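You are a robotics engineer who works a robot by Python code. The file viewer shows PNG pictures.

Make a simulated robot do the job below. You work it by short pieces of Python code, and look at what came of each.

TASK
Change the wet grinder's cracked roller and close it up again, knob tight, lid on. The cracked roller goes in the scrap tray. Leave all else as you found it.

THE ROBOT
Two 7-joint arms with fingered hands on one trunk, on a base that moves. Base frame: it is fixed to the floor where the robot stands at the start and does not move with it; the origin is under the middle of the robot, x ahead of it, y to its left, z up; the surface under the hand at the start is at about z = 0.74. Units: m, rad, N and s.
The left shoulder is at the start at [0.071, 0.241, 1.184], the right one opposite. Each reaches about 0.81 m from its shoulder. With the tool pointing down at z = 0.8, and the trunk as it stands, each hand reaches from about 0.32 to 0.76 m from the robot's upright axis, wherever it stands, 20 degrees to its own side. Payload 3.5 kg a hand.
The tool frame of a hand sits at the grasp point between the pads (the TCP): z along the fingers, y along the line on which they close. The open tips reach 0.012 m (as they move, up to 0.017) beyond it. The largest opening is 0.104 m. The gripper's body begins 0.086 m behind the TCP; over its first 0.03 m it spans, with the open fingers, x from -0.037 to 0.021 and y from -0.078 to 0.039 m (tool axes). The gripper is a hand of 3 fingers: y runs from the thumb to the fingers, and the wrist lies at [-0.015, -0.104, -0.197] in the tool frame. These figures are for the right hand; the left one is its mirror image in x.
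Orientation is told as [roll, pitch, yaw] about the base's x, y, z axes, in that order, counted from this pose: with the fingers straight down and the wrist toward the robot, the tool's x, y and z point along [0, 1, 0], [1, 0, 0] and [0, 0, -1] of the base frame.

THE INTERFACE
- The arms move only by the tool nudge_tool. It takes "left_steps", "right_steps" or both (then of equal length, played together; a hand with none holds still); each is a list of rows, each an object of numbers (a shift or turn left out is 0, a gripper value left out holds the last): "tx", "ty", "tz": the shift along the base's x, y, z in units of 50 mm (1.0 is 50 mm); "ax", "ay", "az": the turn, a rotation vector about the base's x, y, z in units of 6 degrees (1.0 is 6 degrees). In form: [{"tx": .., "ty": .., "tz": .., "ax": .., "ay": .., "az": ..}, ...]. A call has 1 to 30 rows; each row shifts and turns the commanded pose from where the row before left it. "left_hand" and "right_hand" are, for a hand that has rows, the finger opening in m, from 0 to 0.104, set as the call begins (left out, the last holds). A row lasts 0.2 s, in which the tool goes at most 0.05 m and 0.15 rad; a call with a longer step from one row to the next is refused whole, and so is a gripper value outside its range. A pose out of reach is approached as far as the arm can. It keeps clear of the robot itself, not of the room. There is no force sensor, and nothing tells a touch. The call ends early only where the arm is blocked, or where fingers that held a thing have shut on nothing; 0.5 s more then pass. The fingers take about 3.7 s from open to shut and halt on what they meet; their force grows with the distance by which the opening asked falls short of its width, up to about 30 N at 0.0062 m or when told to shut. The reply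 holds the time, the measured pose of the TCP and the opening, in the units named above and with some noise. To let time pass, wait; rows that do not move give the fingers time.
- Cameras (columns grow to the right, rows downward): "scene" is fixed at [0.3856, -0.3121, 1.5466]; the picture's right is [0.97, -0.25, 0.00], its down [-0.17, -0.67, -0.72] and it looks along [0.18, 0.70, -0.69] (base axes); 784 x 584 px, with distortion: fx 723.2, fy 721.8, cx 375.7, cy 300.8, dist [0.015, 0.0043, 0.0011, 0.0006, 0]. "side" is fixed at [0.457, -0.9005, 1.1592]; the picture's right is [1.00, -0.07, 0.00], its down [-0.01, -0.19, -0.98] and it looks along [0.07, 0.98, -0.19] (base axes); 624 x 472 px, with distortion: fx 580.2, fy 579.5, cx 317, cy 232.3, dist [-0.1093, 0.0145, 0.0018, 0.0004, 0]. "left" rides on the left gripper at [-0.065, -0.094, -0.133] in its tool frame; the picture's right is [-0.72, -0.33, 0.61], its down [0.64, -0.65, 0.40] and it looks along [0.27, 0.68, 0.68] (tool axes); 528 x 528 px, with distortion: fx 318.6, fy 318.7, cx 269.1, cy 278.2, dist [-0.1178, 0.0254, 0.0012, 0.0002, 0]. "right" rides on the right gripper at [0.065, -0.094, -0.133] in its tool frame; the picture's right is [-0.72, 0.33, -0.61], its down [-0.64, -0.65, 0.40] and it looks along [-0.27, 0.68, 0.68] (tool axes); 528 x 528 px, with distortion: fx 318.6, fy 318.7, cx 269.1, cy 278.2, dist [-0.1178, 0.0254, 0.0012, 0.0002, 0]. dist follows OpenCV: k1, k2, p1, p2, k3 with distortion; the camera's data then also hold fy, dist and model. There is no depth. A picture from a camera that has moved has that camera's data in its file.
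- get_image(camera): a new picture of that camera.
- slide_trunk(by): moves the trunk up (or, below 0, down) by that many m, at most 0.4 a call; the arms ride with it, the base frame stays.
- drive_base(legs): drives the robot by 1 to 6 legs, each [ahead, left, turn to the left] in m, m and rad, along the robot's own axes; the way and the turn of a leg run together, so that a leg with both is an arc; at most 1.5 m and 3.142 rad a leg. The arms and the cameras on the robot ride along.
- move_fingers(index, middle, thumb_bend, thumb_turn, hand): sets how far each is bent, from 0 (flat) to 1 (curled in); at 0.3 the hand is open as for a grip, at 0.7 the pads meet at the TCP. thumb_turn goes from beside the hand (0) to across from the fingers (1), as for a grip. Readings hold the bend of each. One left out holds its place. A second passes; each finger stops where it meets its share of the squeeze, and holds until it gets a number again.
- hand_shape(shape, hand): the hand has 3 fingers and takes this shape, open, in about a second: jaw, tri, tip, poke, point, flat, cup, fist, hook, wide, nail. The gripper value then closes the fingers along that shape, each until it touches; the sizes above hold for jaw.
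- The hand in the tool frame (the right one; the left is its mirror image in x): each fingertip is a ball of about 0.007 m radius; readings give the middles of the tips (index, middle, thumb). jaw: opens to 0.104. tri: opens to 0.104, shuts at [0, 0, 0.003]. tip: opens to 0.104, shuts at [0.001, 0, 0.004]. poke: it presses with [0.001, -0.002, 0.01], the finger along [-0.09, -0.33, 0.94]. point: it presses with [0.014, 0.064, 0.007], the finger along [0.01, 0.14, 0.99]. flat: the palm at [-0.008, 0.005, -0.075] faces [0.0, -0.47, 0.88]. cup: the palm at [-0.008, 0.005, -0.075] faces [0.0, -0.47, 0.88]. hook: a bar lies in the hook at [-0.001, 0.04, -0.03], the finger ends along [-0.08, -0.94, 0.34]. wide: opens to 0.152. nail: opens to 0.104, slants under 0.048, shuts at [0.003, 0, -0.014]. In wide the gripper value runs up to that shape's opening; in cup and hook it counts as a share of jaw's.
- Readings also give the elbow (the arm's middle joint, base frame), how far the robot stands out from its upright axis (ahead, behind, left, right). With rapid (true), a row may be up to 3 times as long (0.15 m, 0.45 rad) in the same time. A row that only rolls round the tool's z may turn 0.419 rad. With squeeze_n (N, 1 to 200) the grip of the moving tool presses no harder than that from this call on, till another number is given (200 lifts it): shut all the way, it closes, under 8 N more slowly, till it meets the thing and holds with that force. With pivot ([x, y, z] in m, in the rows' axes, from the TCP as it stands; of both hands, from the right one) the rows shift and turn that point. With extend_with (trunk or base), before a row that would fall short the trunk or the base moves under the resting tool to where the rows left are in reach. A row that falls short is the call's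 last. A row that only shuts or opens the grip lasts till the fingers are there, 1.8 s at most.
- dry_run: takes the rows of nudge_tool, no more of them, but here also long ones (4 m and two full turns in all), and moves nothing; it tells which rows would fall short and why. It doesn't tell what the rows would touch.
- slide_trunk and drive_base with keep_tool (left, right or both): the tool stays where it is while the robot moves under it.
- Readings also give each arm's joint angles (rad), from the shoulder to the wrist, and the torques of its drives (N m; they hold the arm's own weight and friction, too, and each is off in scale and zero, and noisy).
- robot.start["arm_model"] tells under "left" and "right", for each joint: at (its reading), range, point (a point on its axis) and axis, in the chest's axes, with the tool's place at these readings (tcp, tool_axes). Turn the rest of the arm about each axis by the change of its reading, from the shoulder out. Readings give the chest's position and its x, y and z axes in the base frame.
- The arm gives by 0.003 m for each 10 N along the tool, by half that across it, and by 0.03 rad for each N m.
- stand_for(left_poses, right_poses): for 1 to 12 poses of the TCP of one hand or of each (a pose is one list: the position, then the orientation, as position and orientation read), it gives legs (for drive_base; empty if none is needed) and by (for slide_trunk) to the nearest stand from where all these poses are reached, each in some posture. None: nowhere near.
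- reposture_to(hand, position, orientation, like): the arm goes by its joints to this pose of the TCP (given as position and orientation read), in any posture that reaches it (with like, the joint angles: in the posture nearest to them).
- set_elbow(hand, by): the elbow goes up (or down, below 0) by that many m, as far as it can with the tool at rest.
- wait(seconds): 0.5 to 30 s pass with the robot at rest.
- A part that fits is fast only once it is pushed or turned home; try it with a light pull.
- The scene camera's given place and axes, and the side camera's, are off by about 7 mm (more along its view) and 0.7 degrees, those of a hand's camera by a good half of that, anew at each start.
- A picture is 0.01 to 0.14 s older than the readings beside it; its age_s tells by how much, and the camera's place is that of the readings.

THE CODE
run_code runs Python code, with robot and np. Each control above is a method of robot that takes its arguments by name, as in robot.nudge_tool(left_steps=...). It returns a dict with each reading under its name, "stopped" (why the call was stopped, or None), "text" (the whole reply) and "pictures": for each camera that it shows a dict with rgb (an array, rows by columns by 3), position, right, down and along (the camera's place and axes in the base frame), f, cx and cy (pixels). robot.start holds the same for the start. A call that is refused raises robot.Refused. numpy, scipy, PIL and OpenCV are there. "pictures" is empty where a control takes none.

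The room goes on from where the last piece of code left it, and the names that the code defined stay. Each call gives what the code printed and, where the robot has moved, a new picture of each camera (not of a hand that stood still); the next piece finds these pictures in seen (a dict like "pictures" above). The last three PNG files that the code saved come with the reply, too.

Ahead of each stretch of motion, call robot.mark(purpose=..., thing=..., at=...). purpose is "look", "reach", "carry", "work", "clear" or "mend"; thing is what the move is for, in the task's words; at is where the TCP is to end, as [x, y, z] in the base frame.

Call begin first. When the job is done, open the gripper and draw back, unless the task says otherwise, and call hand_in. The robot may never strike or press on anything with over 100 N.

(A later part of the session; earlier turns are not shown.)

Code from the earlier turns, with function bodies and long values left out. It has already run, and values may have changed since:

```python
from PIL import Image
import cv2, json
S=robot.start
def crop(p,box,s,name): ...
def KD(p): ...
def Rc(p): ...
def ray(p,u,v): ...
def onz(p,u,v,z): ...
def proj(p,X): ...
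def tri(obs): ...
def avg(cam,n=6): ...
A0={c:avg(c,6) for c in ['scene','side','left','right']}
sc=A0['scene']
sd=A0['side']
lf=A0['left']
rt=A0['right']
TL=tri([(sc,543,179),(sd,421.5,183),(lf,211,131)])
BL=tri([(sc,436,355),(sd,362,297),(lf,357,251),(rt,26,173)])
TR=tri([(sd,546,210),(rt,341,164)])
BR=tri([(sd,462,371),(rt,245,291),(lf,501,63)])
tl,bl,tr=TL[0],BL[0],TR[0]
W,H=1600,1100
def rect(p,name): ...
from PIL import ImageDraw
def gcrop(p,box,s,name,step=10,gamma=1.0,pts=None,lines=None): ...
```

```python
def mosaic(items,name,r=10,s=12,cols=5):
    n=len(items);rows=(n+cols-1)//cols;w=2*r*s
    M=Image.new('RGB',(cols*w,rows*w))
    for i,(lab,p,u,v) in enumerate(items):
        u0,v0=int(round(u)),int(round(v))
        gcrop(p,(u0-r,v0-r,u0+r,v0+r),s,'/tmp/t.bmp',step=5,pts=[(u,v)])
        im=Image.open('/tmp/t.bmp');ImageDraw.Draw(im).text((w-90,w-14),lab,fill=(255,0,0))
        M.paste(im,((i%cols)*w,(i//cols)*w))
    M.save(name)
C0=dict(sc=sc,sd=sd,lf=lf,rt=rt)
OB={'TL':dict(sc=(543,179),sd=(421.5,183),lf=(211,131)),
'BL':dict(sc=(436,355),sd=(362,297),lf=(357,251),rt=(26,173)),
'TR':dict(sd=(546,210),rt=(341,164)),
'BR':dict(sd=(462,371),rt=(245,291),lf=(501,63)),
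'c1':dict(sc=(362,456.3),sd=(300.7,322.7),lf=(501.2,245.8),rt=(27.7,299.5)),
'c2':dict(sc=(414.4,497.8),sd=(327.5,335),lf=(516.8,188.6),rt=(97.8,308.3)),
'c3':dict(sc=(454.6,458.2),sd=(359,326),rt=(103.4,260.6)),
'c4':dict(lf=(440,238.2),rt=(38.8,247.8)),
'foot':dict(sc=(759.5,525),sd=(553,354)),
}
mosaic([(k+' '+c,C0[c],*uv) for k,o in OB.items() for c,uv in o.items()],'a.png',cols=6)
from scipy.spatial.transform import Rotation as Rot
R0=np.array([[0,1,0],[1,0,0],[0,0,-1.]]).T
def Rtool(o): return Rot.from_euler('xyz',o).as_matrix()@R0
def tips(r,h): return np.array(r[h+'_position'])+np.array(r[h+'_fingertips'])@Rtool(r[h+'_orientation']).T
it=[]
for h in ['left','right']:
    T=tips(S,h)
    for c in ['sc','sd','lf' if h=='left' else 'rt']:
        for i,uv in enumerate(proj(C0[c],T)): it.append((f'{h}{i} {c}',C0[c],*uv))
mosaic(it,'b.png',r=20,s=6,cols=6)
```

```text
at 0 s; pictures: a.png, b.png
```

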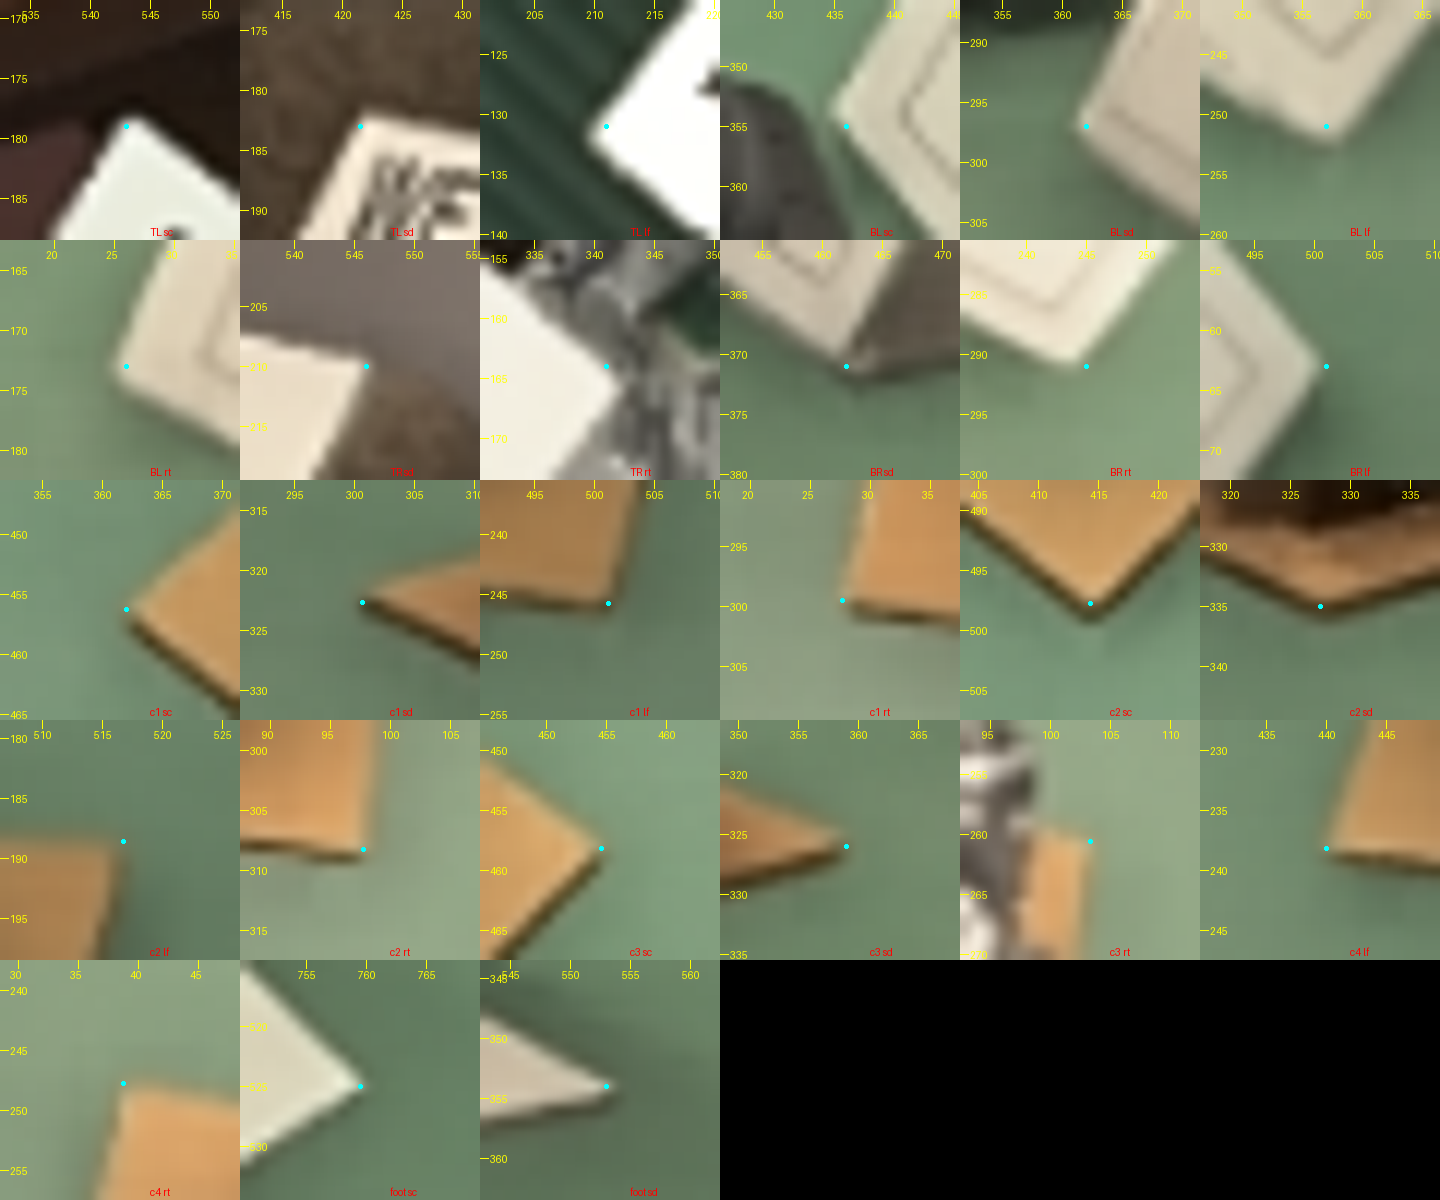

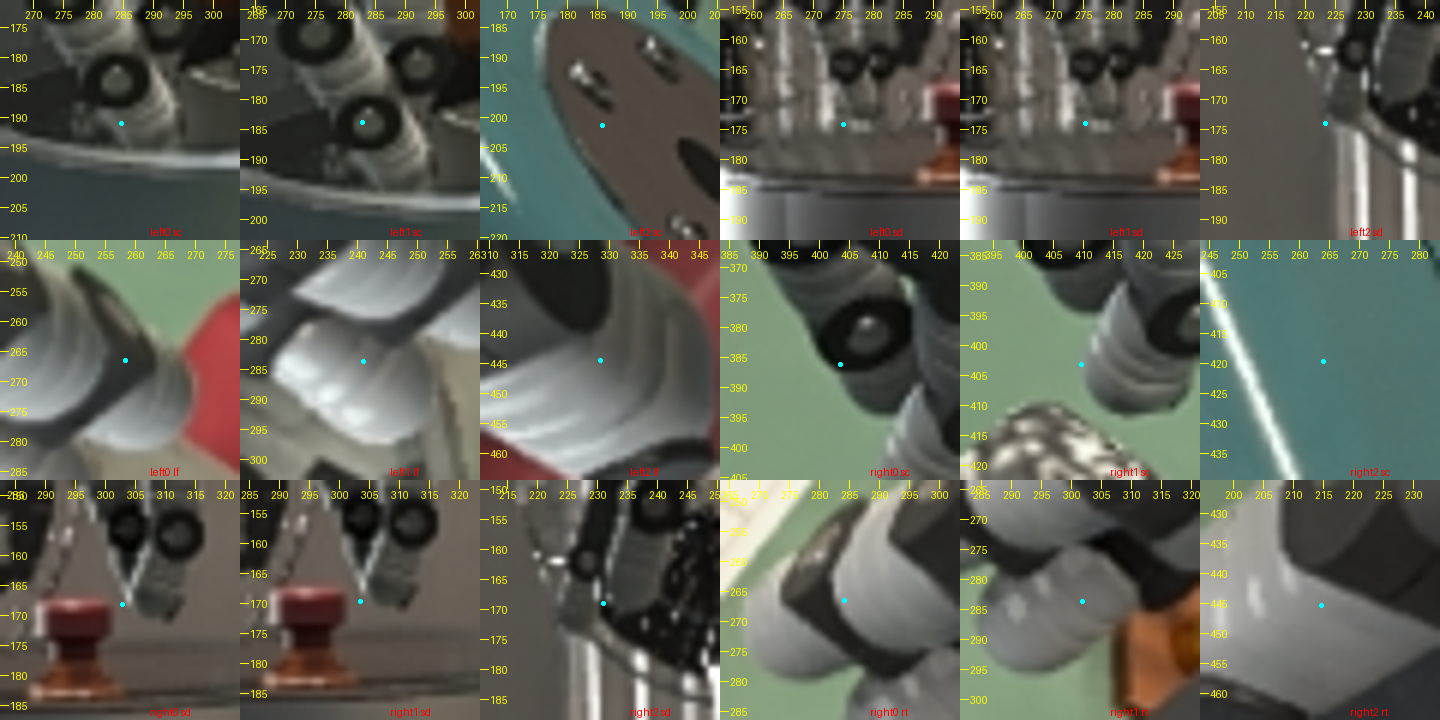

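```python
from scipy.optimize import least_squares
for i in range(3):
    r=robot.get_image(camera='left'); print(r['pictures']['left']['position'],r['pictures']['left']['along'])
print(r.keys(), r['text'])
PIC={'sc':(sc,'scene'),'sd':(sd,'side'),'lf':(lf,'left'),'rt':(rt,'right')}
OB={'TL':dict(sc=(543.3,177.8),sd=(421.9,181.8),lf=(209.3,131.8)),
'BL':dict(sc=(434.6,354),sd=(361,297),lf=(357.6,252.6),rt=(24.6,174)),
'TR':dict(sd=(546.4,209.7),rt=(342.4,165.5)),
'BR':dict(sd=(461.5,370.8),rt=(244,291.3),lf=(500.8,63)),
'c1':dict(sc=(362,456.3),sd=(300.7,321.9),lf=(501.2,245.6),rt=(27.9,299.5)),
'c2':dict(sc=(414.4,497.6),sd=(327.7,334.5),lf=(516.5,188.6),rt=(97.8,308.3)),
'c3':dict(sc=(454.6,458.0),sd=(359,325.5),rt=(103.4,260.6)),
'c4':dict(lf=(440,238.1),rt=(38.8,247.8)),
'foot':dict(sc=(760.2,524.8),sd=(554,354)),
'lidk':dict(sc=(304.2,131.5),sd=(295.1,168.3)),
}
TR_=tips(S,'right');TL_=tips(S,'left')
KN=[('sc',TR_[1],(418.5,403.5),2.5),('sc',TR_[0],(411,387),2.5),('sd',TR_[1],(308.5,166.5),1.5),('sd',TR_[2],(234.5,167),1.5),('sc',TL_[0],(288.5,191.5),2.5),('sd',TL_[0],(278.5,171.5),1.5),('sd',TL_[2],(226.5,171),1.5)]
CAMS=['scene','side','left','right']
COR={c:np.zeros(6) for c in CAMS}
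def corr(p,cam,x=None):
    x=COR[cam] if x is None else x
    q=dict(p);R=Rc(p);U,_,Vt=np.linalg.svd(R);R=U@Vt
    q['position']=np.array(p['position'])+R.T@x[:3]
    R2=Rot.from_rotvec(x[3:]).as_matrix()@R
    q['right'],q['down'],q['along']=R2; return q
def BA(extra=None,verbose=True):
    names=list(OB)
    X0=[tri([(corr(*PIC[c]),*uv[:2]) for c,uv in OB[n].items()])[0] for n in names]
    x0=np.concatenate([np.concatenate([COR[c] for c in CAMS]),np.ravel(X0)])
    def f(x,show=False):
        cs={c:x[6*i:6*i+6] for i,c in enumerate(CAMS)};X=dict(zip(names,x[24:].reshape(-1,3)))
        ps={k:corr(p,c,cs[c]) for k,(p,c) in PIC.items()}
        r=[]
        for c in CAMS:
            k=1 if c in('scene','side') else .55
            r+=list(cs[c]/(k*np.array([.004,.004,.007,.008,.008,.008])))
        for n in names:
            for c,uv in OB[n].items():
                e=proj(ps[c],X[n])[0]-uv[:2]; r+=list(e/(uv[2] if len(uv)>2 else .5))
                if show and np.abs(e).max()>1: print(n,c,e)
        for c,Xk,uv,s in KN:
            e=proj(ps[c],Xk)[0]-uv; r+=list(e/s)
            if show: print('kn',c,e)
        r+=[(X['c1'][2]-X[k][2])/.0005 for k in ['c2','c3','c4']]+[(X['BL'][2]-X['BR'][2])/.0005,(X['TL'][2]-X['TR'][2])/.0005,(X['foot'][2]-X['c1'][2])/.002,(X['BL'][2]-X['c1'][2])/.003]
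        if extra: r+=list(extra(X,ps))
        return np.array(r)
    s=least_squares(f,x0,x_scale=0.01); f(s.x,verbose)
    for i,c in enumerate(CAMS): COR[c]=s.x[6*i:6*i+6]
    X=dict(zip(names,s.x[24:].reshape(-1,3)))
    sg=np.sqrt(np.diag(np.linalg.inv(s.jac.T@s.jac)))[24:].reshape(-1,3)
    if verbose:
        print(COR,s.cost)
        for n,g in zip(names,sg): print(n,X[n],g)
    return X
X=BA()
```

```text
[0.3027 0.3623 1.1702] [ 0.6843  0.2667 -0.6786]
[0.3027 0.3623 1.1702] [ 0.6843  0.2667 -0.6786]
[0.3027 0.3623 1.1702] [ 0.6843  0.2667 -0.6786]
dict_keys(['stopped', 'text', 'taken', 'pictures']) taken
kn sc [-1.5654  0.8727]
kn sc [-0.4432  0.2977]
kn sd [-1.1919 -0.4083]
kn sd [ 0.217  -1.0386]
kn sc [ 1.3469 -0.7389]
kn sd [ 0.0449 -0.6537]
kn sd [0.2997 0.0335]
{'scene': array([-0.0029,  0.0008,  0.0061, -0.0013,  0.0045,  0.0002]), 'side': array([-0.0018, -0.0005,  0.0006,  0.0068,  0.0053, -0.007 ]), 'left': array([-0.0001, -0.0001, -0.0035, -0.0009, -0.0005,  0.    ]), 'right': array([ 0.001 , -0.0005, -0.0033, -0.001 , -0.0026, -0.0013])} 5.1179610293240305
TL [0.7853 0.4076 1.0041] [0.0023 0.0024 0.0018]
BL [0.6395 0.3677 0.7436] [0.0018 0.0023 0.0024]
TR [0.8946 0.0015 1.004 ] [0.0027 0.0022 0.0018]
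BR [ 0.7497 -0.037   0.7436] [0.0022 0.0021 0.0024]
c1 [0.4947 0.2205 0.7431] [0.0014 0.0018 0.0022]
c2 [0.544  0.1459 0.7431] [0.0015 0.0017 0.0022]
c3 [0.6105 0.1889 0.7431] [0.0017 0.0018 0.0022]
c4 [0.5613 0.2644 0.7431] [0.0016 0.0019 0.0022]
foot [0.9352 0.0118 0.7427] [0.0031 0.0025 0.0027]
lidk [0.4988 0.5644 1.0245] [0.0017 0.0049 0.0023]
at 0 s; pictures: none, as the robot has not moved
```

```python
def cp(k): return corr(*PIC[k])
csc,csd,clf,crt=[cp(k) for k in ['sc','sd','lf','rt']]
def circ(c,r,z,n=60):
    t=np.linspace(0,2*np.pi,n+1);return np.c_[c[0]+r*np.cos(t),c[1]+r*np.sin(t),np.full(n+1,z)]
def fitcirc(obs,x0):
    def f(x):
        r=[]
        for p,pts in obs:
            C=proj(p,circ(x[:2],x[3],x[2],2000))
            for q in pts: r.append(np.min(np.linalg.norm(C-q,axis=1)))
        return r
    s=least_squares(f,x0,x_scale=.01,diff_step=1e-3);return s.x,s.fun
rim=fitcirc([(csc,[(220,153),(389,147),(310,107),(300,200),(250,193.5),(370,178.5),(260,116)]),(csd,[(248.5,181),(341,178.5),(295,186)]),(clf,[(260,330),(160,487),(109,445),(215,457)])],[.499,.564,1.0,.117])
print(rim)
G=rim[0][:2]
gcrop(csc,(210,95,400,290),5,'a.png',gamma=.7,lines=[proj(csc,circ(G,rim[0][3],z)) for z in (rim[0][2],.85)])
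gcrop(csd,(270,155,320,195),20,'b.png',gamma=.7,pts=proj(csd,[[*G,z] for z in np.arange(.97,1.04,.01)]))
def top(p,z,xr=(0.1,1.1),yr=(-.5,1.1),res=.0015):
    xs=np.arange(xr[1],xr[0],-res);ys=np.arange(yr[1],yr[0],-res)
    Y,Xx=np.meshgrid(ys,xs);Pw=np.c_[Xx.ravel(),Y.ravel(),np.full(Y.size,z)]
    m=proj(p,Pw);Xc=(Pw-p['position'])@Rc(p).T
    m[(Xc[:,2]<.02)|(np.hypot(Xc[:,0],Xc[:,1])>1.5*Xc[:,2])]=-10
    m=m.reshape(*Y.shape,2).astype(np.float32)
    return cv2.remap(p['rgb'],m[...,0],m[...,1],cv2.INTER_CUBIC)
def topim(a,name,xr=(0.1,1.1),yr=(-.5,1.1),res=.0015,step=.1,gamma=1,lines=None):
    a=(255*(a/255.)**gamma).astype(np.uint8)
    im=Image.fromarray(a);d=ImageDraw.Draw(im)
    for x in np.arange(np.ceil(xr[0]/step)*step,xr[1],step):
        v=(xr[1]-x)/res;d.text((2,v-5),f'{x:.2f}',fill=(255,255,0))
        for y in np.arange(np.ceil(yr[0]/step)*step,yr[1],step):
            u=(yr[1]-y)/res;d.line([(u-2,v),(u+2,v)],fill=(255,255,0));d.line([(u,v-2),(u,v+2)],fill=(255,255,0));d.text((u-10,2),f'{y:.2f}',fill=(255,255,0))
    if lines is not None:
        for L in lines: d.line([((yr[1]-q[1])/res,(xr[1]-q[0])/res) for q in L],fill=(0,255,0))
    im.save(name)
t1=top(csc,.741);t2=top(csd,.741);t3=top(crt,.741);t4=top(clf,.741)
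topim(t1,'/tmp/1.bmp');topim(t2,'/tmp/2.bmp');topim(t3,'/tmp/3.bmp');topim(t4,'/tmp/4.bmp')
I=[np.array(Image.open(f'/tmp/{i}.bmp')) for i in (1,2,3,4)]
Image.fromarray(np.vstack([np.hstack(I[:2]),np.hstack(I[2:])])).save('c.png')
```

```text
(array([0.4958, 0.5611, 0.9962, 0.1177]), array([1.208 , 0.8435, 1.6053, 0.9702, 0.5686, 1.7928, 0.8924, 0.6441,
       0.55  , 0.8162, 0.4035, 1.5974, 0.5228, 2.9467]))
at 0 s; pictures: a.png, b.png
```

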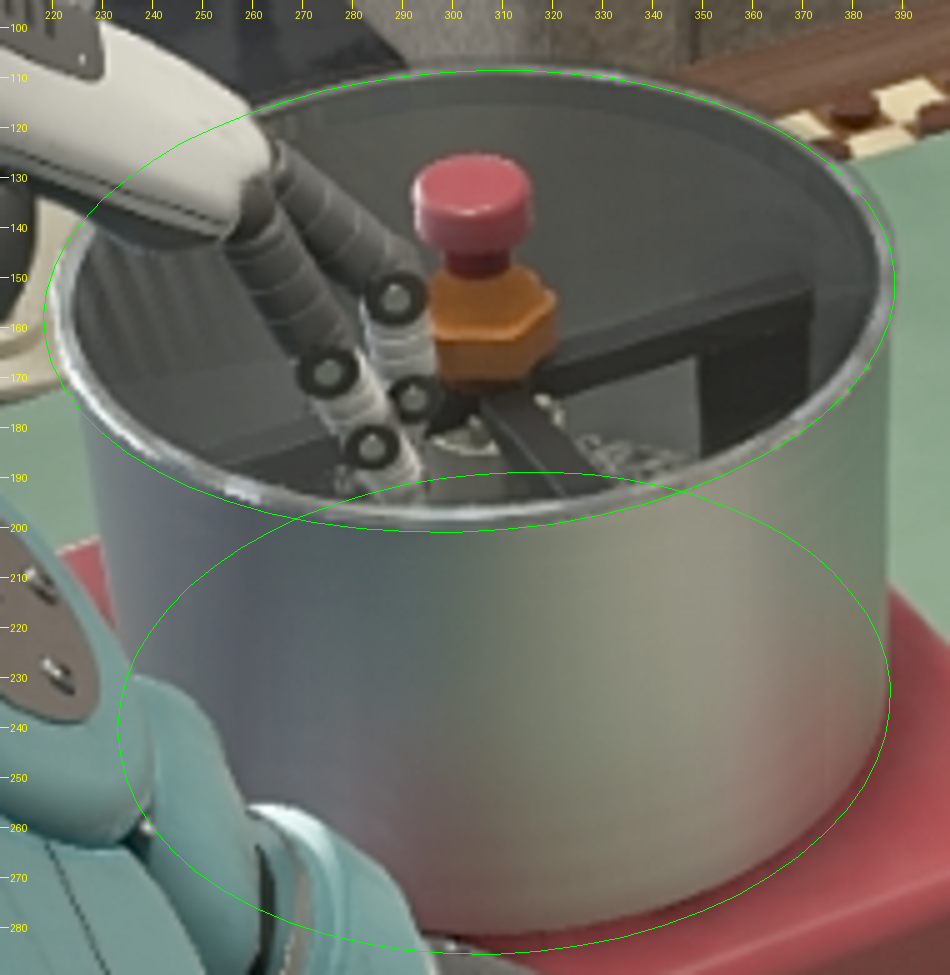

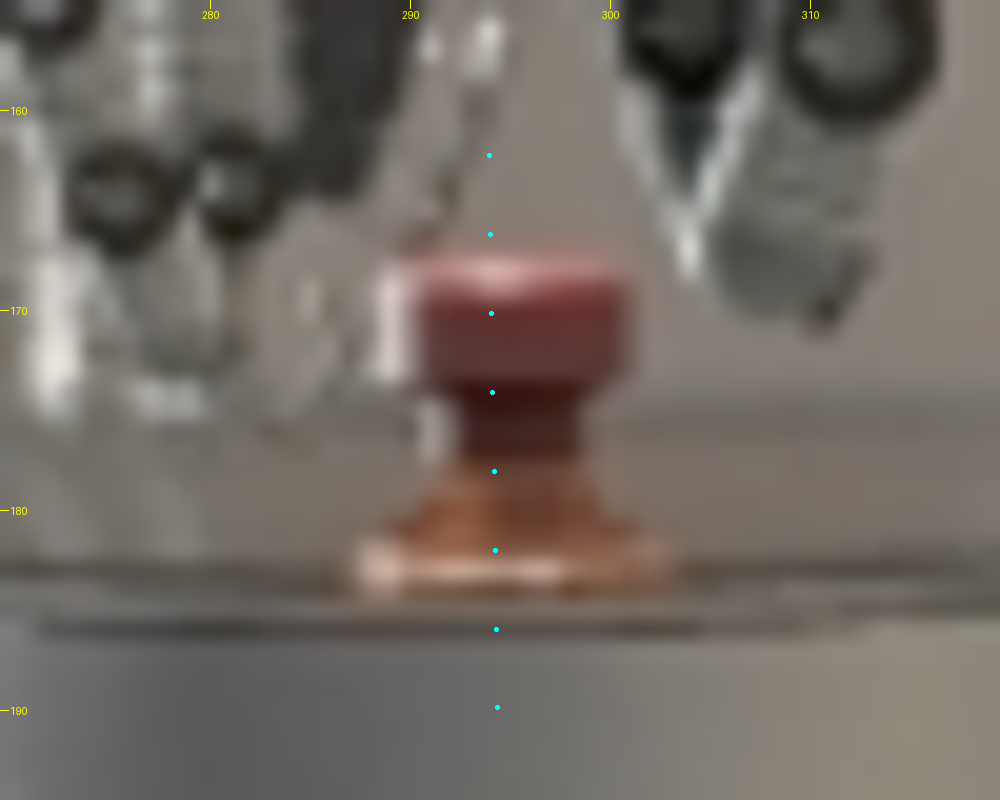

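```python
Image.open('c.png').resize((1600,1000),Image.LANCZOS).save('d.png')
```

```text
at 0 s; pictures: d.png
```

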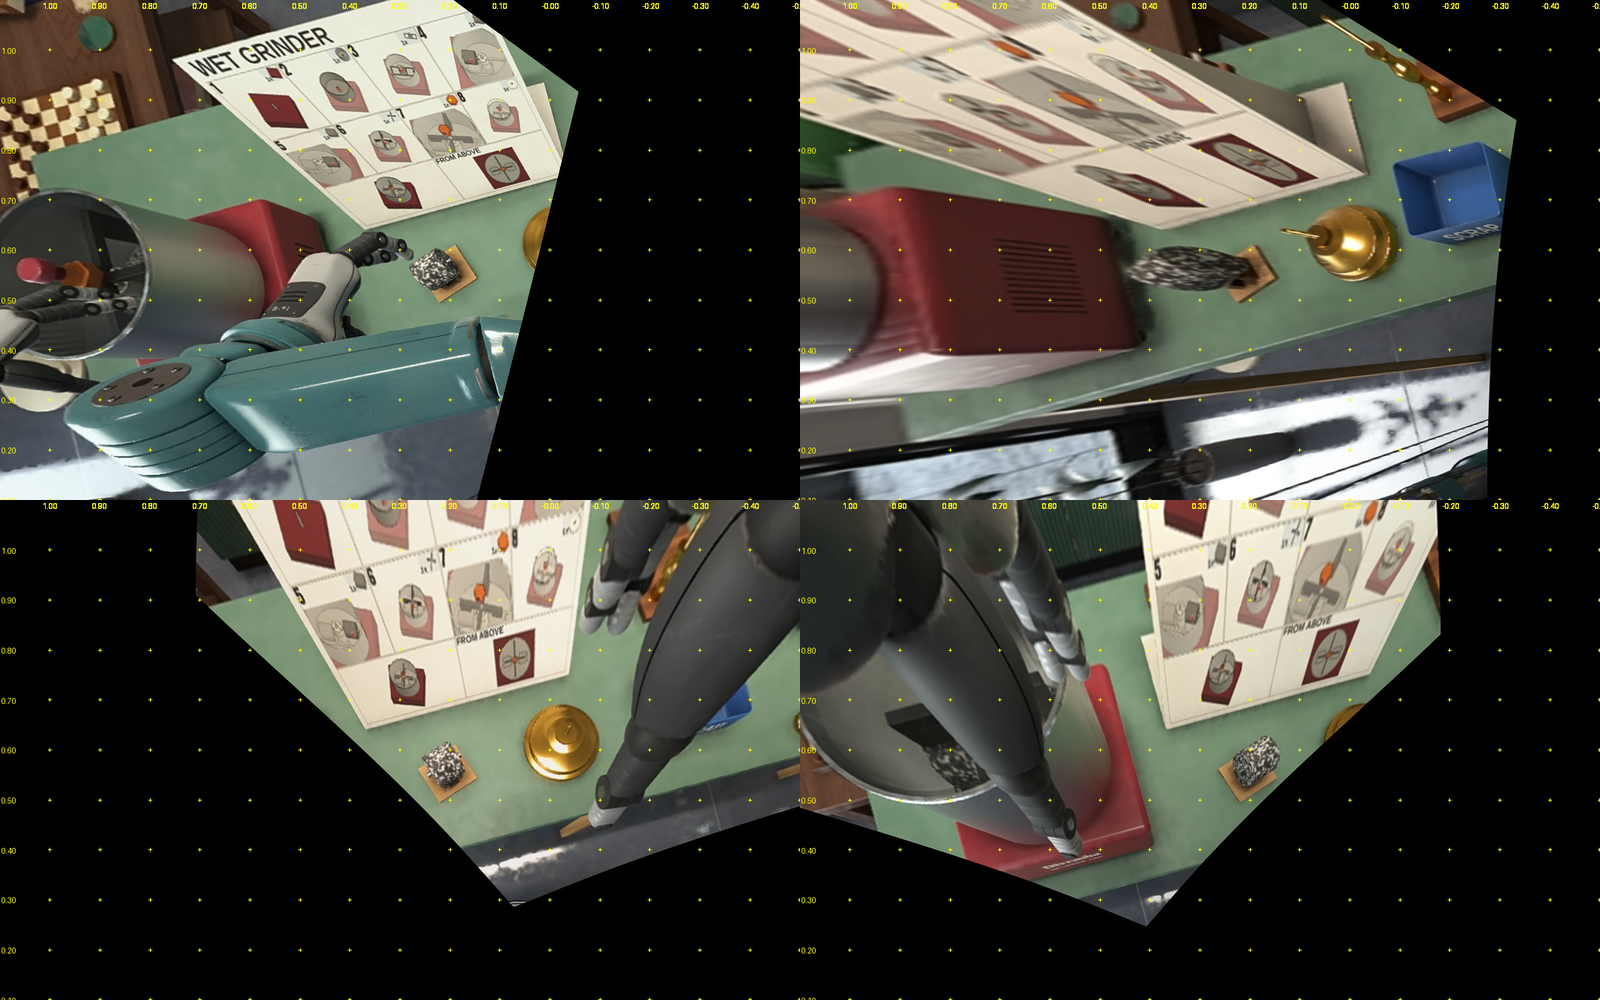

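```python
th=np.radians(15.2);U=np.array([np.cos(th),np.sin(th),0]);V=np.array([-np.sin(th),np.cos(th),0]);Z=np.array([0,0,1.])
def uv(p): return np.array([np.dot(p[:2],U[:2]),np.dot(p[:2],V[:2])])
def W_(u,v,z): return u*U+v*V+z*Z
print('G',uv(G))
for n,(p,a,b,z) in dict(tFL=(csd,203,252,.74),tBL=(csc,408,120,.74),tL=(csc,203,178,.74),tF=(crt,0,376,.74),tF2=(clf,480,385,.74),s1=(csd,400,402,.785),s2=(csd,484,385,.785),s3=(csd,563,443,.785),b1=(csc,433,260,.85),b2=(clf,412,362,.85),b3=(csd,235,232,.85)).items(): print(n,uv(onz(p,a,b,z)))
def row(d=(0,0,0),rv=(0,0,0)):
    d=np.array(d)/.05;a=np.degrees(np.array(rv))/6
    return dict(tx=float(d[0]),ty=float(d[1]),tz=float(d[2]),ax=float(a[0]),ay=float(a[1]),az=float(a[2]))
r=robot.dry_run(right_steps=[row(np.array([.5,.16,.985])-S['right_position'])]+[row(rv=(0,0,np.radians(15)))]*12)
print(r)
r=robot.dry_run(right_steps=[row(np.array([.5,.16,.985])-S['right_position'])]+[row(rv=(0,0,np.radians(-15)))]*8)
print(r['text'])
for sgn in(1,-1):
    r=robot.dry_run(left_steps=[row(),row(np.array([.5,.16,.985])-S['left_position'])]+[row(rv=(0,0,np.radians(15*sgn)))]*12,right_steps=[row((0,-.35,0))]+[row()]*13)
    print(r['text'])
```

```text
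G [0.6255 0.4115]
tFL [0.4374 0.7847]
tBL [1.0321 0.7926]
tL [0.5708 0.7996]
tF [0.4366 0.0658]
tF2 [0.457  0.2457]
s1 [ 0.5338 -0.3607]
s2 [ 0.6667 -0.3595]
s3 [ 0.6653 -0.5214]
b1 [0.7549 0.2668]
b2 [0.4967 0.2729]
b3 [0.4906 0.5213]
{'stopped': None, 'text': 'right hand would fall short: row 6, 7, 8, 9, 10, 11, 12, 13 (row 6: joint 7 at its end (1 is at the shoulder); short by 0.001 m and 0.122 rad; no clear posture reaches the last pose from here; it does with the base 0.2 m ahead and 0.0 to the left; with extend_with the robot looks for a place from which the rows are in reach)\nright fingertips at the last pose, as now bent (base frame): [[0.443, 0.154, 0.982], [0.442, 0.171, 0.981], [0.56, 0.16, 0.983]]', 'right hand would fall short': 'row 6, 7, 8, 9, 10, 11, 12, 13 (row 6: joint 7 at its end (1 is at the shoulder); short by 0.001 m and 0.122 rad; no clear posture reaches the last pose from here; it does with the base 0.2 m ahead and 0.0 to the left; with extend_with the robot looks for a place from which the rows are in reach)', 'right fingertips at the last pose, as now bent (base frame)': [[0.443, 0.154, 0.982], [0.442, 0.171, 0.981], [0.56, 0.16, 0.983]], 'pictures': {}}
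right hand would fall short: row 3, 4, 5, 6, 7, 8, 9 (row 3: joint 2 at its end (1 is at the shoulder); short by 0.001 m and 0.192 rad; no clear posture reaches the last pose from here; it does with the base 0.141 m ahead and 0.141 to the left; with extend_with the robot looks for a place from which the rows are in reach)
right fingertips at the last pose, as now bent (base frame): [[0.477, 0.107, 0.982], [0.462, 0.115, 0.981], [0.53, 0.211, 0.983]]
left hand would fall short: row 12, 13, 14 (row 12: joint 3, 7 at its end (1 is at the shoulder); short by 0.001 m and 0.262 rad; another posture of the arm reaches the last pose; with extend_with the robot looks for a place from which the rows are in reach)
left fingertips at the last pose, as now bent (base frame): [[0.441, 0.167, 0.983], [0.44, 0.15, 0.982], [0.558, 0.161, 0.984]]
right fingertips at the last pose, as now bent (base frame): [[0.503, -0.295, 1.077], [0.504, -0.312, 1.076], [0.386, -0.301, 1.078]]
every row is in reach
left fingertips at the last pose, as now bent (base frame): [[0.441, 0.167, 0.983], [0.44, 0.15, 0.982], [0.558, 0.161, 0.984]]
right fingertips at the last pose, as now bent (base frame): [[0.503, -0.295, 1.077], [0.504, -0.312, 1.076], [0.386, -0.301, 1.078]]
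at 0 s; pictures: scene, side
```

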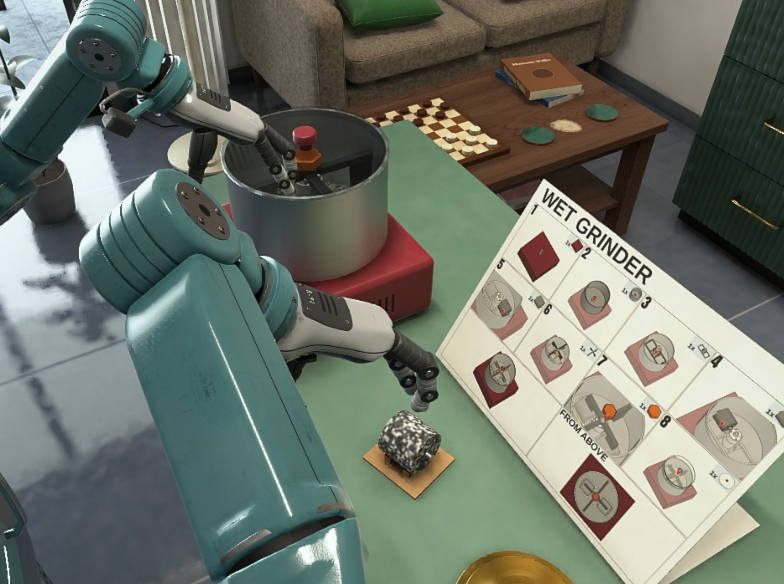

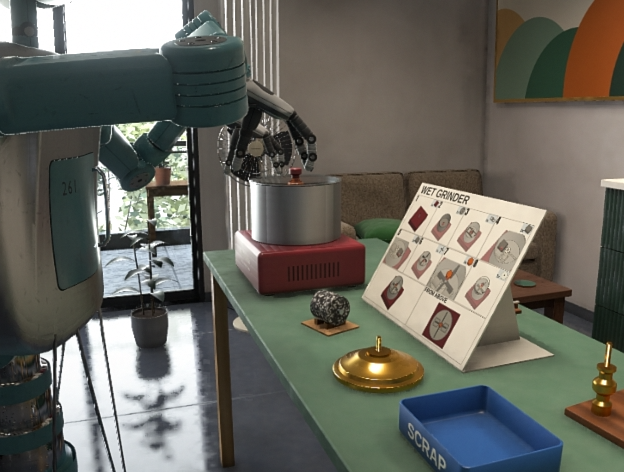

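```python
def Rz(a): return Rot.from_euler('z',a,degrees=True).as_matrix()
def rel(pw,Rw,b):
    B=W_(b[0],b[1],0);Rb=Rz(b[2]);return Rb.T@(pw-B),Rb.T@Rw
def dry(h,poses,st=None,other=None):
    st=st or S
    p=np.array(st[h+'_position']);R=Rtool(st[h+'_orientation']);rows=[]
    for q,Q in poses:
        rows.append(row(q-p,Rot.from_matrix(Q@R.T).as_rotvec()));p,R=q,Q
    kw={h+'_steps':rows}
    if other is not None: kw[('left' if h=='right' else 'right')+'_steps']=[row(other)]+[row()]*(len(rows)-1)
    return robot.dry_run(**kw)['text'].split('\n')[0][:260]
Ry=lambda y:Rz(y)@R0
for b in [(.12,.25,15),(.15,.25,15),(.15,.28,15),(.13,.27,22),(.15,.22,22),(.12,.30,15)]:
    ps=[(W_(.6255,.47,1.08),Ry(15)),(W_(.6255,.47,.9),Ry(15)),(W_(.6255,.47,1.08),Ry(15)),(W_(.6,.1,1.06),Ry(0)),(W_(.6,-.44,.88),Ry(-30)),(W_(.6,-.44,.775),Ry(-30)),(W_(.6,-.44,.88),Ry(-30)),(W_(.587,.055,.88),Ry(33)),(W_(.587,.055,.775),Ry(33))]
    print(b,dry('right',[rel(p,R,b) for p,R in ps]))
    ps=[(W_(.6255,.41,1.08),Ry(15)),(W_(.6255,.41,1.02),Ry(15)),(W_(.6255,.41,1.08),Ry(15)),(W_(.6,.68,1.08),Ry(15)),(W_(.6,.68,.775),Ry(15))]
    print('   L',dry('left',[(np.array(S['left_position']),R0)]+[rel(p,R,b) for p,R in ps],other=(0,-.35,0)))
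gcrop(csd,(195,215,385,310),7,'a.png',gamma=.8)
```

```text
(0.12, 0.25, 15) right hand would fall short: row 1, 2, 3 (row 1: joint 2 at its end (1 is at the shoulder); short by 0.03 m and 0.0 rad; another posture of the arm reaches the last pose; with extend_with the robot looks for a place from which the rows are in reach)
   L every row is in reach
(0.15, 0.25, 15) right hand would fall short: row 1, 2, 3 (row 1: joint 2 at its end (1 is at the shoulder); short by 0.024 m and 0.0 rad; another posture of the arm reaches the last pose; with extend_with the robot looks for a place from which the rows are in reach)
   L every row is in reach
(0.15, 0.28, 15) every row is in reach
   L every row is in reach
(0.13, 0.27, 22) every row is in reach
   L every row is in reach
(0.15, 0.22, 22) right hand would fall short: row 1, 2, 3 (row 1: joint 2 at its end (1 is at the shoulder); short by 0.012 m and 0.017 rad; another posture of the arm reaches the last pose; with extend_with the robot looks for a place from which the rows are in reach)
   L every row is in reach
(0.12, 0.3, 15) every row is in reach
   L every row is in reach
at 0 s; pictures: scene, side, a.png
```

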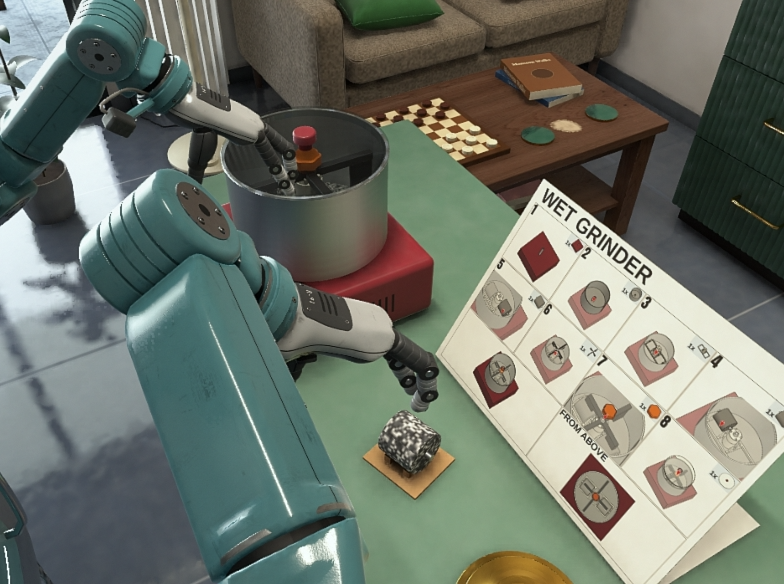

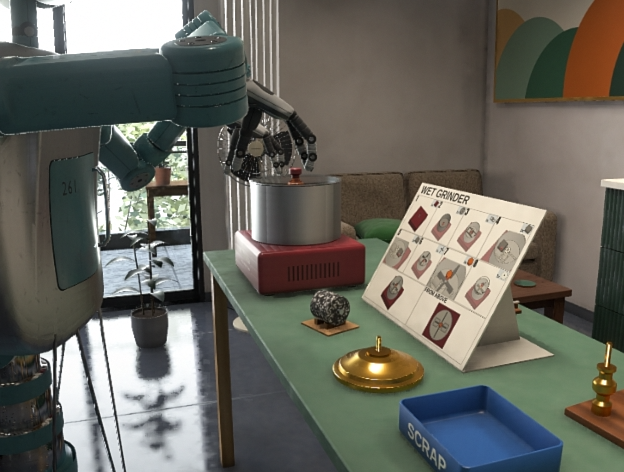

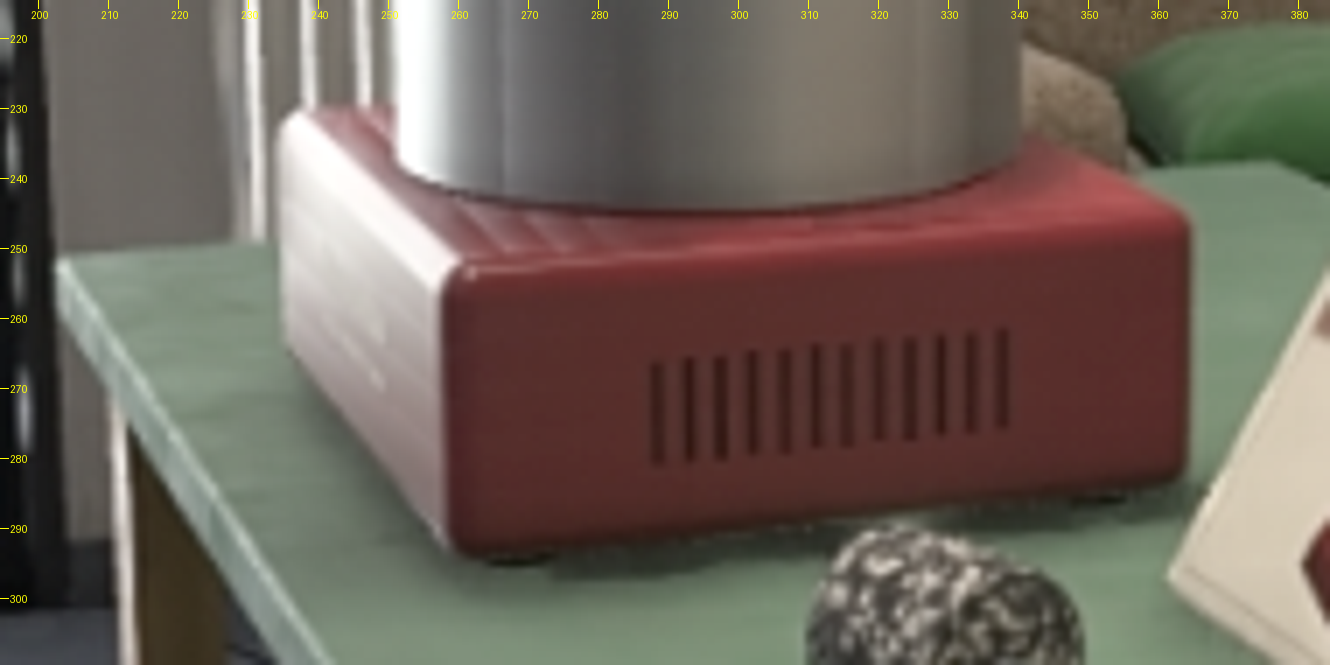

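```python
b=(.13,.30,15.2)
rows={}
for h in['left','right']:
    p=np.array(S[h+'_position']);q,Q=rel(p,R0,b);print(h,q)
    rows[h+'_steps']=[row((q-p)/4,Rot.from_matrix(Q@R0.T).as_rotvec()/4)]*4
print(robot.dry_run(**rows)['text'])
ps=[(W_(.6255,.47,1.08),Ry(15)),(W_(.6255,.47,.9),Ry(15)),(W_(.6255,.47,1.08),Ry(15)),(W_(.6,.1,1.06),Ry(0)),(W_(.6,-.44,.88),Ry(-30)),(W_(.6,-.46,.77),Ry(-30))]
print(dry('right',[rel(p,R,b) for p,R in ps]))
B=W_(.13,.30,0);a=th-0.003
M=np.array([[np.sin(a),-(1-np.cos(a))],[1-np.cos(a),np.sin(a)]])/a
print(B,np.linalg.solve(M,B[:2]))
print(robot.stand_for(left_poses=[[*W_(.6,.7,.775),0,0,th]],right_poses=[[*W_(.6255,.47,.9),0,0,th],[*W_(.6,-.44,.78),0,0,-.5]])['text'])
```

```text
left [0.3656 0.0067 1.0355]
right [ 0.3116 -0.369   1.0796]
left hand would fall short: row 2, 3, 4 (row 2: joint 4 at its end (1 is at the shoulder); short by 0.083 m and 0.052 rad; the last pose is in reach with the trunk moved by 0.05 m; with extend_with the robot looks for a place from which the rows are in reach)
right hand would fall short: row 3, 4 (row 3: joint 4 at its end (1 is at the shoulder); short by 0.108 m and 0.07 rad; the last pose is in reach with the trunk moved by -0.1 m; with extend_with the robot looks for a place from which the rows are in reach)
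left fingertips at the last pose, as now bent (base frame): [[0.419, -0.014, 1.033], [0.424, 0.002, 1.032], [0.308, 0.023, 1.034]]
right fingertips at the last pose, as now bent (base frame): [[0.37, -0.378, 1.077], [0.366, -0.395, 1.076], [0.255, -0.353, 1.078]]
right hand would fall short: row 6 (row 6: joint 7 at its end (1 is at the shoulder); short by 0.035 m and 0.0 rad; the last pose is in reach with the trunk moved by -0.15 m; with extend_with the robot looks for a place from which the rows are in reach)
[0.0468 0.3236 0.    ] [0.089  0.3156]
legs: [[0.225, 0.3, 0.0], [0.0, 0.0, 0.524]]
by: 0.0
at 0 s; pictures: scene, side
```

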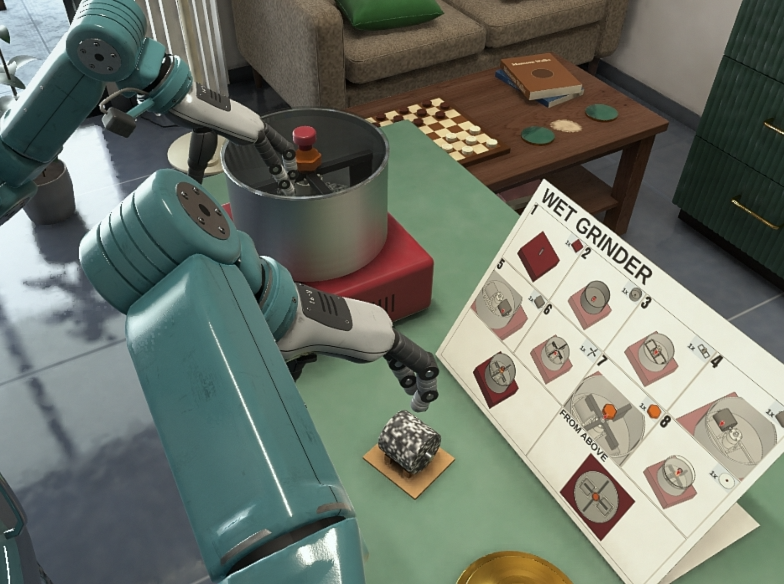

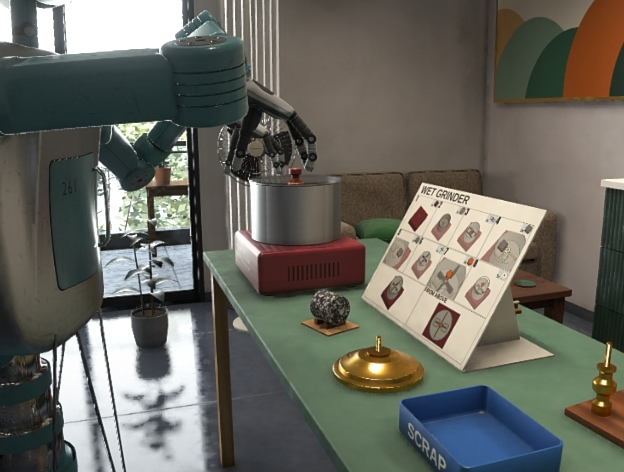

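```python
b=(.145,.29,15.2)
Gc=np.array([.4975,.5625,0])
tg={'left':(Gc+1.065*Z,Ry(15)),'right':(W_(.57,-.02,1.0),Ry(25))}
rows={}
for h in['left','right']:
    p=np.array(S[h+'_position']);p1,R1=tg[h];q,Q=rel(p1,R1,b);print(h,q)
    rows[h+'_steps']=[row((p1-p),Rot.from_matrix(R1@R0.T).as_rotvec())]+[row((q-p1)/4,Rot.from_matrix(Q@R1.T).as_rotvec()/4)]*4
print(robot.dry_run(**rows)['text'])
for sgn in (1,-1):
    rr={'left_steps':rows['left_steps']+[row((0,0,-.08))]+[row(rv=(0,0,sgn*np.radians(15)))]*12,'right_steps':rows['right_steps']+[row()]*13}
    print(robot.dry_run(**rr)['text'].split('\n')[0])
```

```text
left [0.4826 0.1224 1.065 ]
right [ 0.425 -0.31   1.   ]
every row is in reach
left fingertips at the last pose, as now bent (base frame): [[0.54, 0.117, 1.063], [0.541, 0.134, 1.062], [0.423, 0.123, 1.064]]
right fingertips at the last pose, as now bent (base frame): [[0.482, -0.294, 0.997], [0.486, -0.311, 0.996], [0.367, -0.32, 0.998]]
left hand would fall short: row 15, 16, 17, 18 (row 15: joint 3, 7 at its end (1 is at the shoulder); short by 0.002 m and 0.07 rad; another posture of the arm reaches the last pose; with extend_with the robot looks for a place from which the rows are in reach)
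every row is in reach
at 0 s; pictures: scene, side
```

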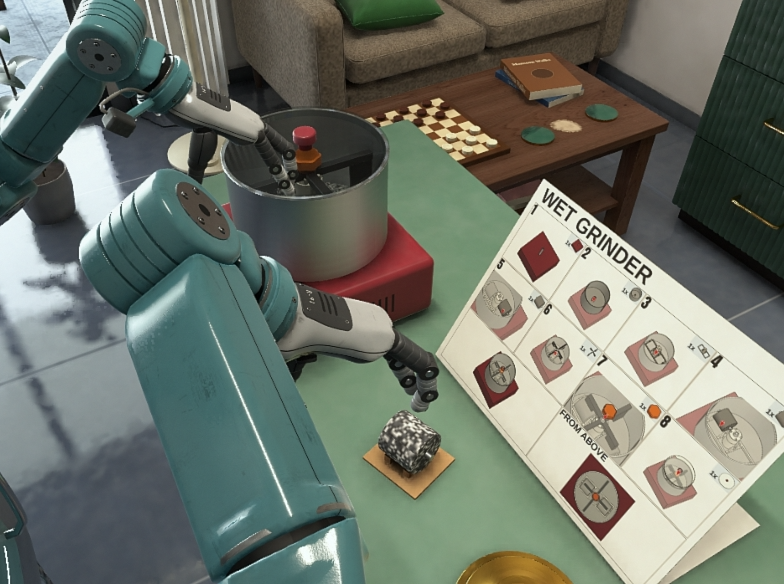

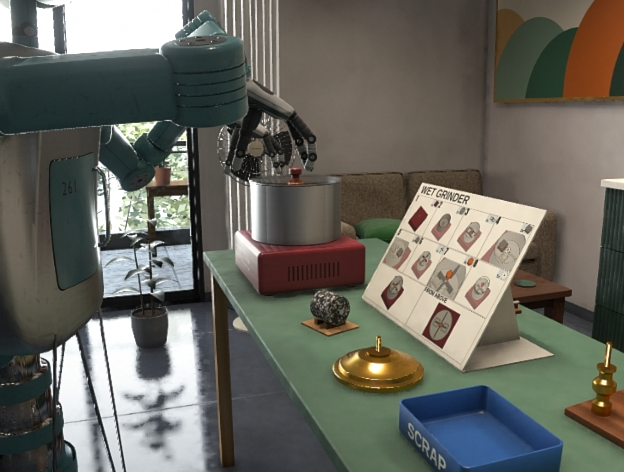

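```python
from scipy.spatial.transform import Slerp
CMD={h:[np.array(S[h+'_position'],float),R0.copy()] for h in['left','right']}
LAST=S;LOG=[]
def dense(h,wps,blend=0.03):
    P=[CMD[h][0]]+[np.array(w[0],float) for w in wps];Rs=[CMD[h][1]]
    for w in wps: Rs.append(Rs[-1] if w[1] is None else w[1])
    seg=[max(np.linalg.norm(P[i+1]-P[i]),Rot.from_matrix(Rs[i+1]@Rs[i].T).magnitude()/3,1e-6) for i in range(len(wps))]
    s=np.r_[0,np.cumsum(seg)];t=np.linspace(0,s[-1],600)
    Pd=np.array([np.interp(t,s,np.array(P)[:,k]) for k in range(3)]).T
    for i in range(1,len(wps)):
        bl=min(blend,seg[i-1]*.5,seg[i]*.5)
        a=P[i]+(P[i-1]-P[i])*bl/seg[i-1];c=P[i]+(P[i+1]-P[i])*bl/seg[i]
        m=np.abs(t-s[i])<bl;w=((t[m]-s[i]+bl)/(2*bl))[:,None]
        Pd[m]=(1-w)**2*a+2*w*(1-w)*P[i]+w**2*c
    return t,Pd,Slerp(s,Rot.from_matrix(Rs))
def plan(h,wps,v=.035,n=None,blend=.03,ease=True):
    t,Pd,sl=dense(h,wps,blend);L=t[-1]
    def wts(n):
        w=np.ones(n)
        if ease and n>=3: w[0]=w[-1]=.5
        if ease and n>=7: w[0]=w[-1]=.35;w[1]=w[-2]=.7
        return w
    if n is None:
        n=1
        while L/wts(n).sum()>v: n+=1
    f=np.clip(np.cumsum(wts(n))/wts(n).sum(),0,1)*L
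    return [(np.array([np.interp(x,t,Pd[:,k]) for k in range(3)]),sl(min(x,sl.times[-1])).as_matrix()) for x in f]
def torows(h,poses):
    p,R=CMD[h];rows=[]
    for q,Q in poses:
        rows.append(row(q-p,Rot.from_matrix(Q@R.T).as_rotvec()));p,R=q,Q
    return rows
def show(r,hs):
    for h in hs:
        e=np.array(r[h+'_position'])-CMD[h][0];er=np.degrees(Rot.from_matrix(Rtool(r[h+'_orientation'])@CMD[h][1].T).as_rotvec())
        print(f"t={r['time_s']} {h} pos",r[h+'_position'],'ori',np.degrees(r[h+'_orientation']).round(1),'err mm',(e*1000).round(1),'deg',er.round(1),'open',r[h+'_opening'],'\n    tq',r[h+'_joint torques'],'q',r[h+'_joint angles'])
    if r['stopped']: print('STOPPED',r['stopped'])
def run(left=None,right=None,lo=None,ro=None,dry=False,**kw):
    global LAST
    ps={h:list(p) for h,p in(('left',left),('right',right)) if p is not None}
    n=max(len(p) for p in ps.values())
    for h in ps: ps[h]+= [ps[h][-1]]*(n-len(ps[h]))
    a={h+'_steps':torows(h,p) for h,p in ps.items()}
    if dry: print(n,'rows:',[l[:300] for l in robot.dry_run(**a)['text'].split('\n') if 'fingertips' not in l]);return
    if lo is not None:a['left_hand']=lo
    if ro is not None:a['right_hand']=ro
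    r=robot.nudge_tool(**a,**kw);LAST=r
    for h,p in ps.items(): CMD[h]=[p[-1][0].copy(),p[-1][1].copy()]
    LOG.append(({h:[c[0].copy(),c[1].copy()] for h,c in CMD.items()},{k:v for k,v in r.items() if k!='pictures'}))
    show(r,ps);return r
def hold(h,n): return [tuple(CMD[h])]*n
def sync(r,hs=('left','right')):
    for h in hs: CMD[h]=[np.array(r[h+'_position'],float),Rtool(r[h+'_orientation'])]
robot.mark(purpose='reach',thing='lid',at=[.4975,.5625,1.021])
pl=plan('left',[(np.array([.44,.49,1.068]),Ry(7)),(Gc+1.068*Z,Ry(15))],n=8,blend=.05)
pr=plan('right',[tg['right']],n=8)
r=run(pl,pr,lo=.065)
print(r['text'])
PIC['lf1']=(avg('left',4),'left');PIC['rt1']=(avg('right',4),'right')
if not r['stopped']:
    x,y,hd=r['robot x, y, heading'];B=W_(b[0],b[1],0)[:2];a=th
    M=np.array([[np.sin(a),-(1-np.cos(a))],[1-np.cos(a),np.sin(a)]])/a
    leg=np.linalg.solve(M,B)
    r=robot.drive_base(legs=[[float(leg[0]),float(leg[1]),float(a)]],keep_tool='both');LAST=r
    print(r['text'],B);show(r,['left','right'])
```

```text
t=2.1 left pos [0.4963, 0.5618, 1.068] ori [ 0.   0.1 15.1] err mm [-1.2 -0.7  0. ] deg [-0.   0.1  0.1] open 0.0661 
    tq [7.68, 11.59, 4.58, 2.13, -0.09, 0.43, 0.11] q [0.777, 1.241, -0.056, 1.559, 1.084, -1.522, 0.227]
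t=2.1 right pos [0.557, 0.1288, 1.0009] ori [-0.2 -0.1 25. ] err mm [ 1.7 -1.3  0.9] deg [-0.1 -0.2 -0. ] open 0.1035 
    tq [14.33, -0.33, 6.16, 0.78, -0.49, -0.33, 0.06] q [1.726, -0.072, -1.541, 1.246, -2.089, 1.206, -2.171]
time_s: 2.1
left_position: [0.4963, 0.5618, 1.068]
left_orientation: [0.0, 0.001, 0.263]
left_opening: 0.0661
left_shape: jaw
left_bend: [0.45, 0.45, 0.44, 0.99]
left_fingertips: [[-0.0065, 0.0383, 0.0038], [0.011, 0.039, 0.0038], [0.0, -0.0403, 0.0032]]
left_joint angles: [0.777, 1.241, -0.056, 1.559, 1.084, -1.522, 0.227]
left_joint torques: [7.68, 11.59, 4.58, 2.13, -0.09, 0.43, 0.11]
left_elbow: [0.1514, 0.525, 1.1191]
right_position: [0.557, 0.1288, 1.0009]
right_orientation: [-0.003, -0.002, 0.436]
right_opening: 0.1035
right_shape: jaw
right_bend: [0.3, 0.3, 0.3, 0.97]
right_fingertips: [[0.006, 0.0582, 0.0024], [-0.0117, 0.0585, 0.0032], [0.0, -0.0591, 0.0022]]
right_joint angles: [1.726, -0.072, -1.541, 1.246, -2.089, 1.206, -2.171]
right_joint torques: [14.33, -0.33, 6.16, 0.78, -0.49, -0.33, 0.06]
right_elbow: [0.3698, -0.1903, 1.1891]
left joints allow a turn about the tool's z of: [1.222, -1.047]
right joints allow a turn about the tool's z of: [0.873, -0.524]
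trunk travel left (down, up): [-0.281, 0.473]
robot x, y, heading: [-0.0014, 0.0015, 0.003]
stands out: [0.633, 0.24, 0.61, 0.297]
chest position: [0.0522, 0.0013, 1.1884]
chest axes: [[0.9898, 0.0, -0.1425], [0.0, 1.0, 0.0], [0.1425, 0.0, 0.9898]]
time_s: 9.4
left_position: [0.4977, 0.5581, 1.0692]
left_orientation: [0.0, -0.001, 0.265]
left_opening: 0.0661
left_shape: jaw
left_bend: [0.45, 0.45, 0.44, 0.99]
left_fingertips: [[-0.0065, 0.0383, 0.0038], [0.011, 0.039, 0.0038], [0.0, -0.0403, 0.0032]]
left_joint angles: [1.358, 0.496, -0.857, 2.128, 0.84, -2.018, 1.131]
left_joint torques: [11.65, 2.03, 3.78, 0.85, -0.44, 0.11, 0.07]
left_elbow: [0.2961, 0.7549, 1.1052]
right_position: [0.556, 0.1244, 1.0007]
right_orientation: [-0.001, -0.002, 0.436]
right_opening: 0.1035
right_shape: jaw
right_bend: [0.3, 0.3, 0.3, 0.97]
right_fingertips: [[0.006, 0.0582, 0.0024], [-0.0117, 0.0585, 0.0032], [0.0, -0.0591, 0.0022]]
right_joint angles: [1.709, 1.489, -1.51, 2.363, -1.977, 1.131, -2.344]
right_joint torques: [6.99, -1.01, 5.98, 0.52, -0.22, -0.26, 0.09]
right_elbow: [0.3254, -0.1764, 1.1843]
trunk travel left (down, up): [-0.281, 0.473]
robot x, y, heading: [0.0672, 0.3083, 0.266]
stands out: [0.551, 0.24, 0.437, 0.604]
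chest position: [0.1159, 0.3253, 1.1875]
chest axes: [[0.955, 0.26, -0.1431], [-0.2627, 0.9649, 0.0001], [0.1381, 0.0375, 0.9897]] [0.0639 0.3179]
t=9.4 left pos [0.4977, 0.5581, 1.0692] ori [ 0.  -0.1 15.2] err mm [ 0.2 -4.4  1.2] deg [ 0.  -0.1  0.2] open 0.0661 
    tq [11.65, 2.03, 3.78, 0.85, -0.44, 0.11, 0.07] q [1.358, 0.496, -0.857, 2.128, 0.84, -2.018, 1.131]
t=9.4 right pos [0.556, 0.1244, 1.0007] ori [-0.1 -0.1 25. ] err mm [ 0.7 -5.7  0.7] deg [-0.  -0.1 -0. ] open 0.1035 
    tq [6.99, -1.01, 5.98, 0.52, -0.22, -0.26, 0.09] q [1.709, 1.489, -1.51, 2.363, -1.977, 1.131, -2.344]
at 9 s; pictures: scene, right, left, side
```

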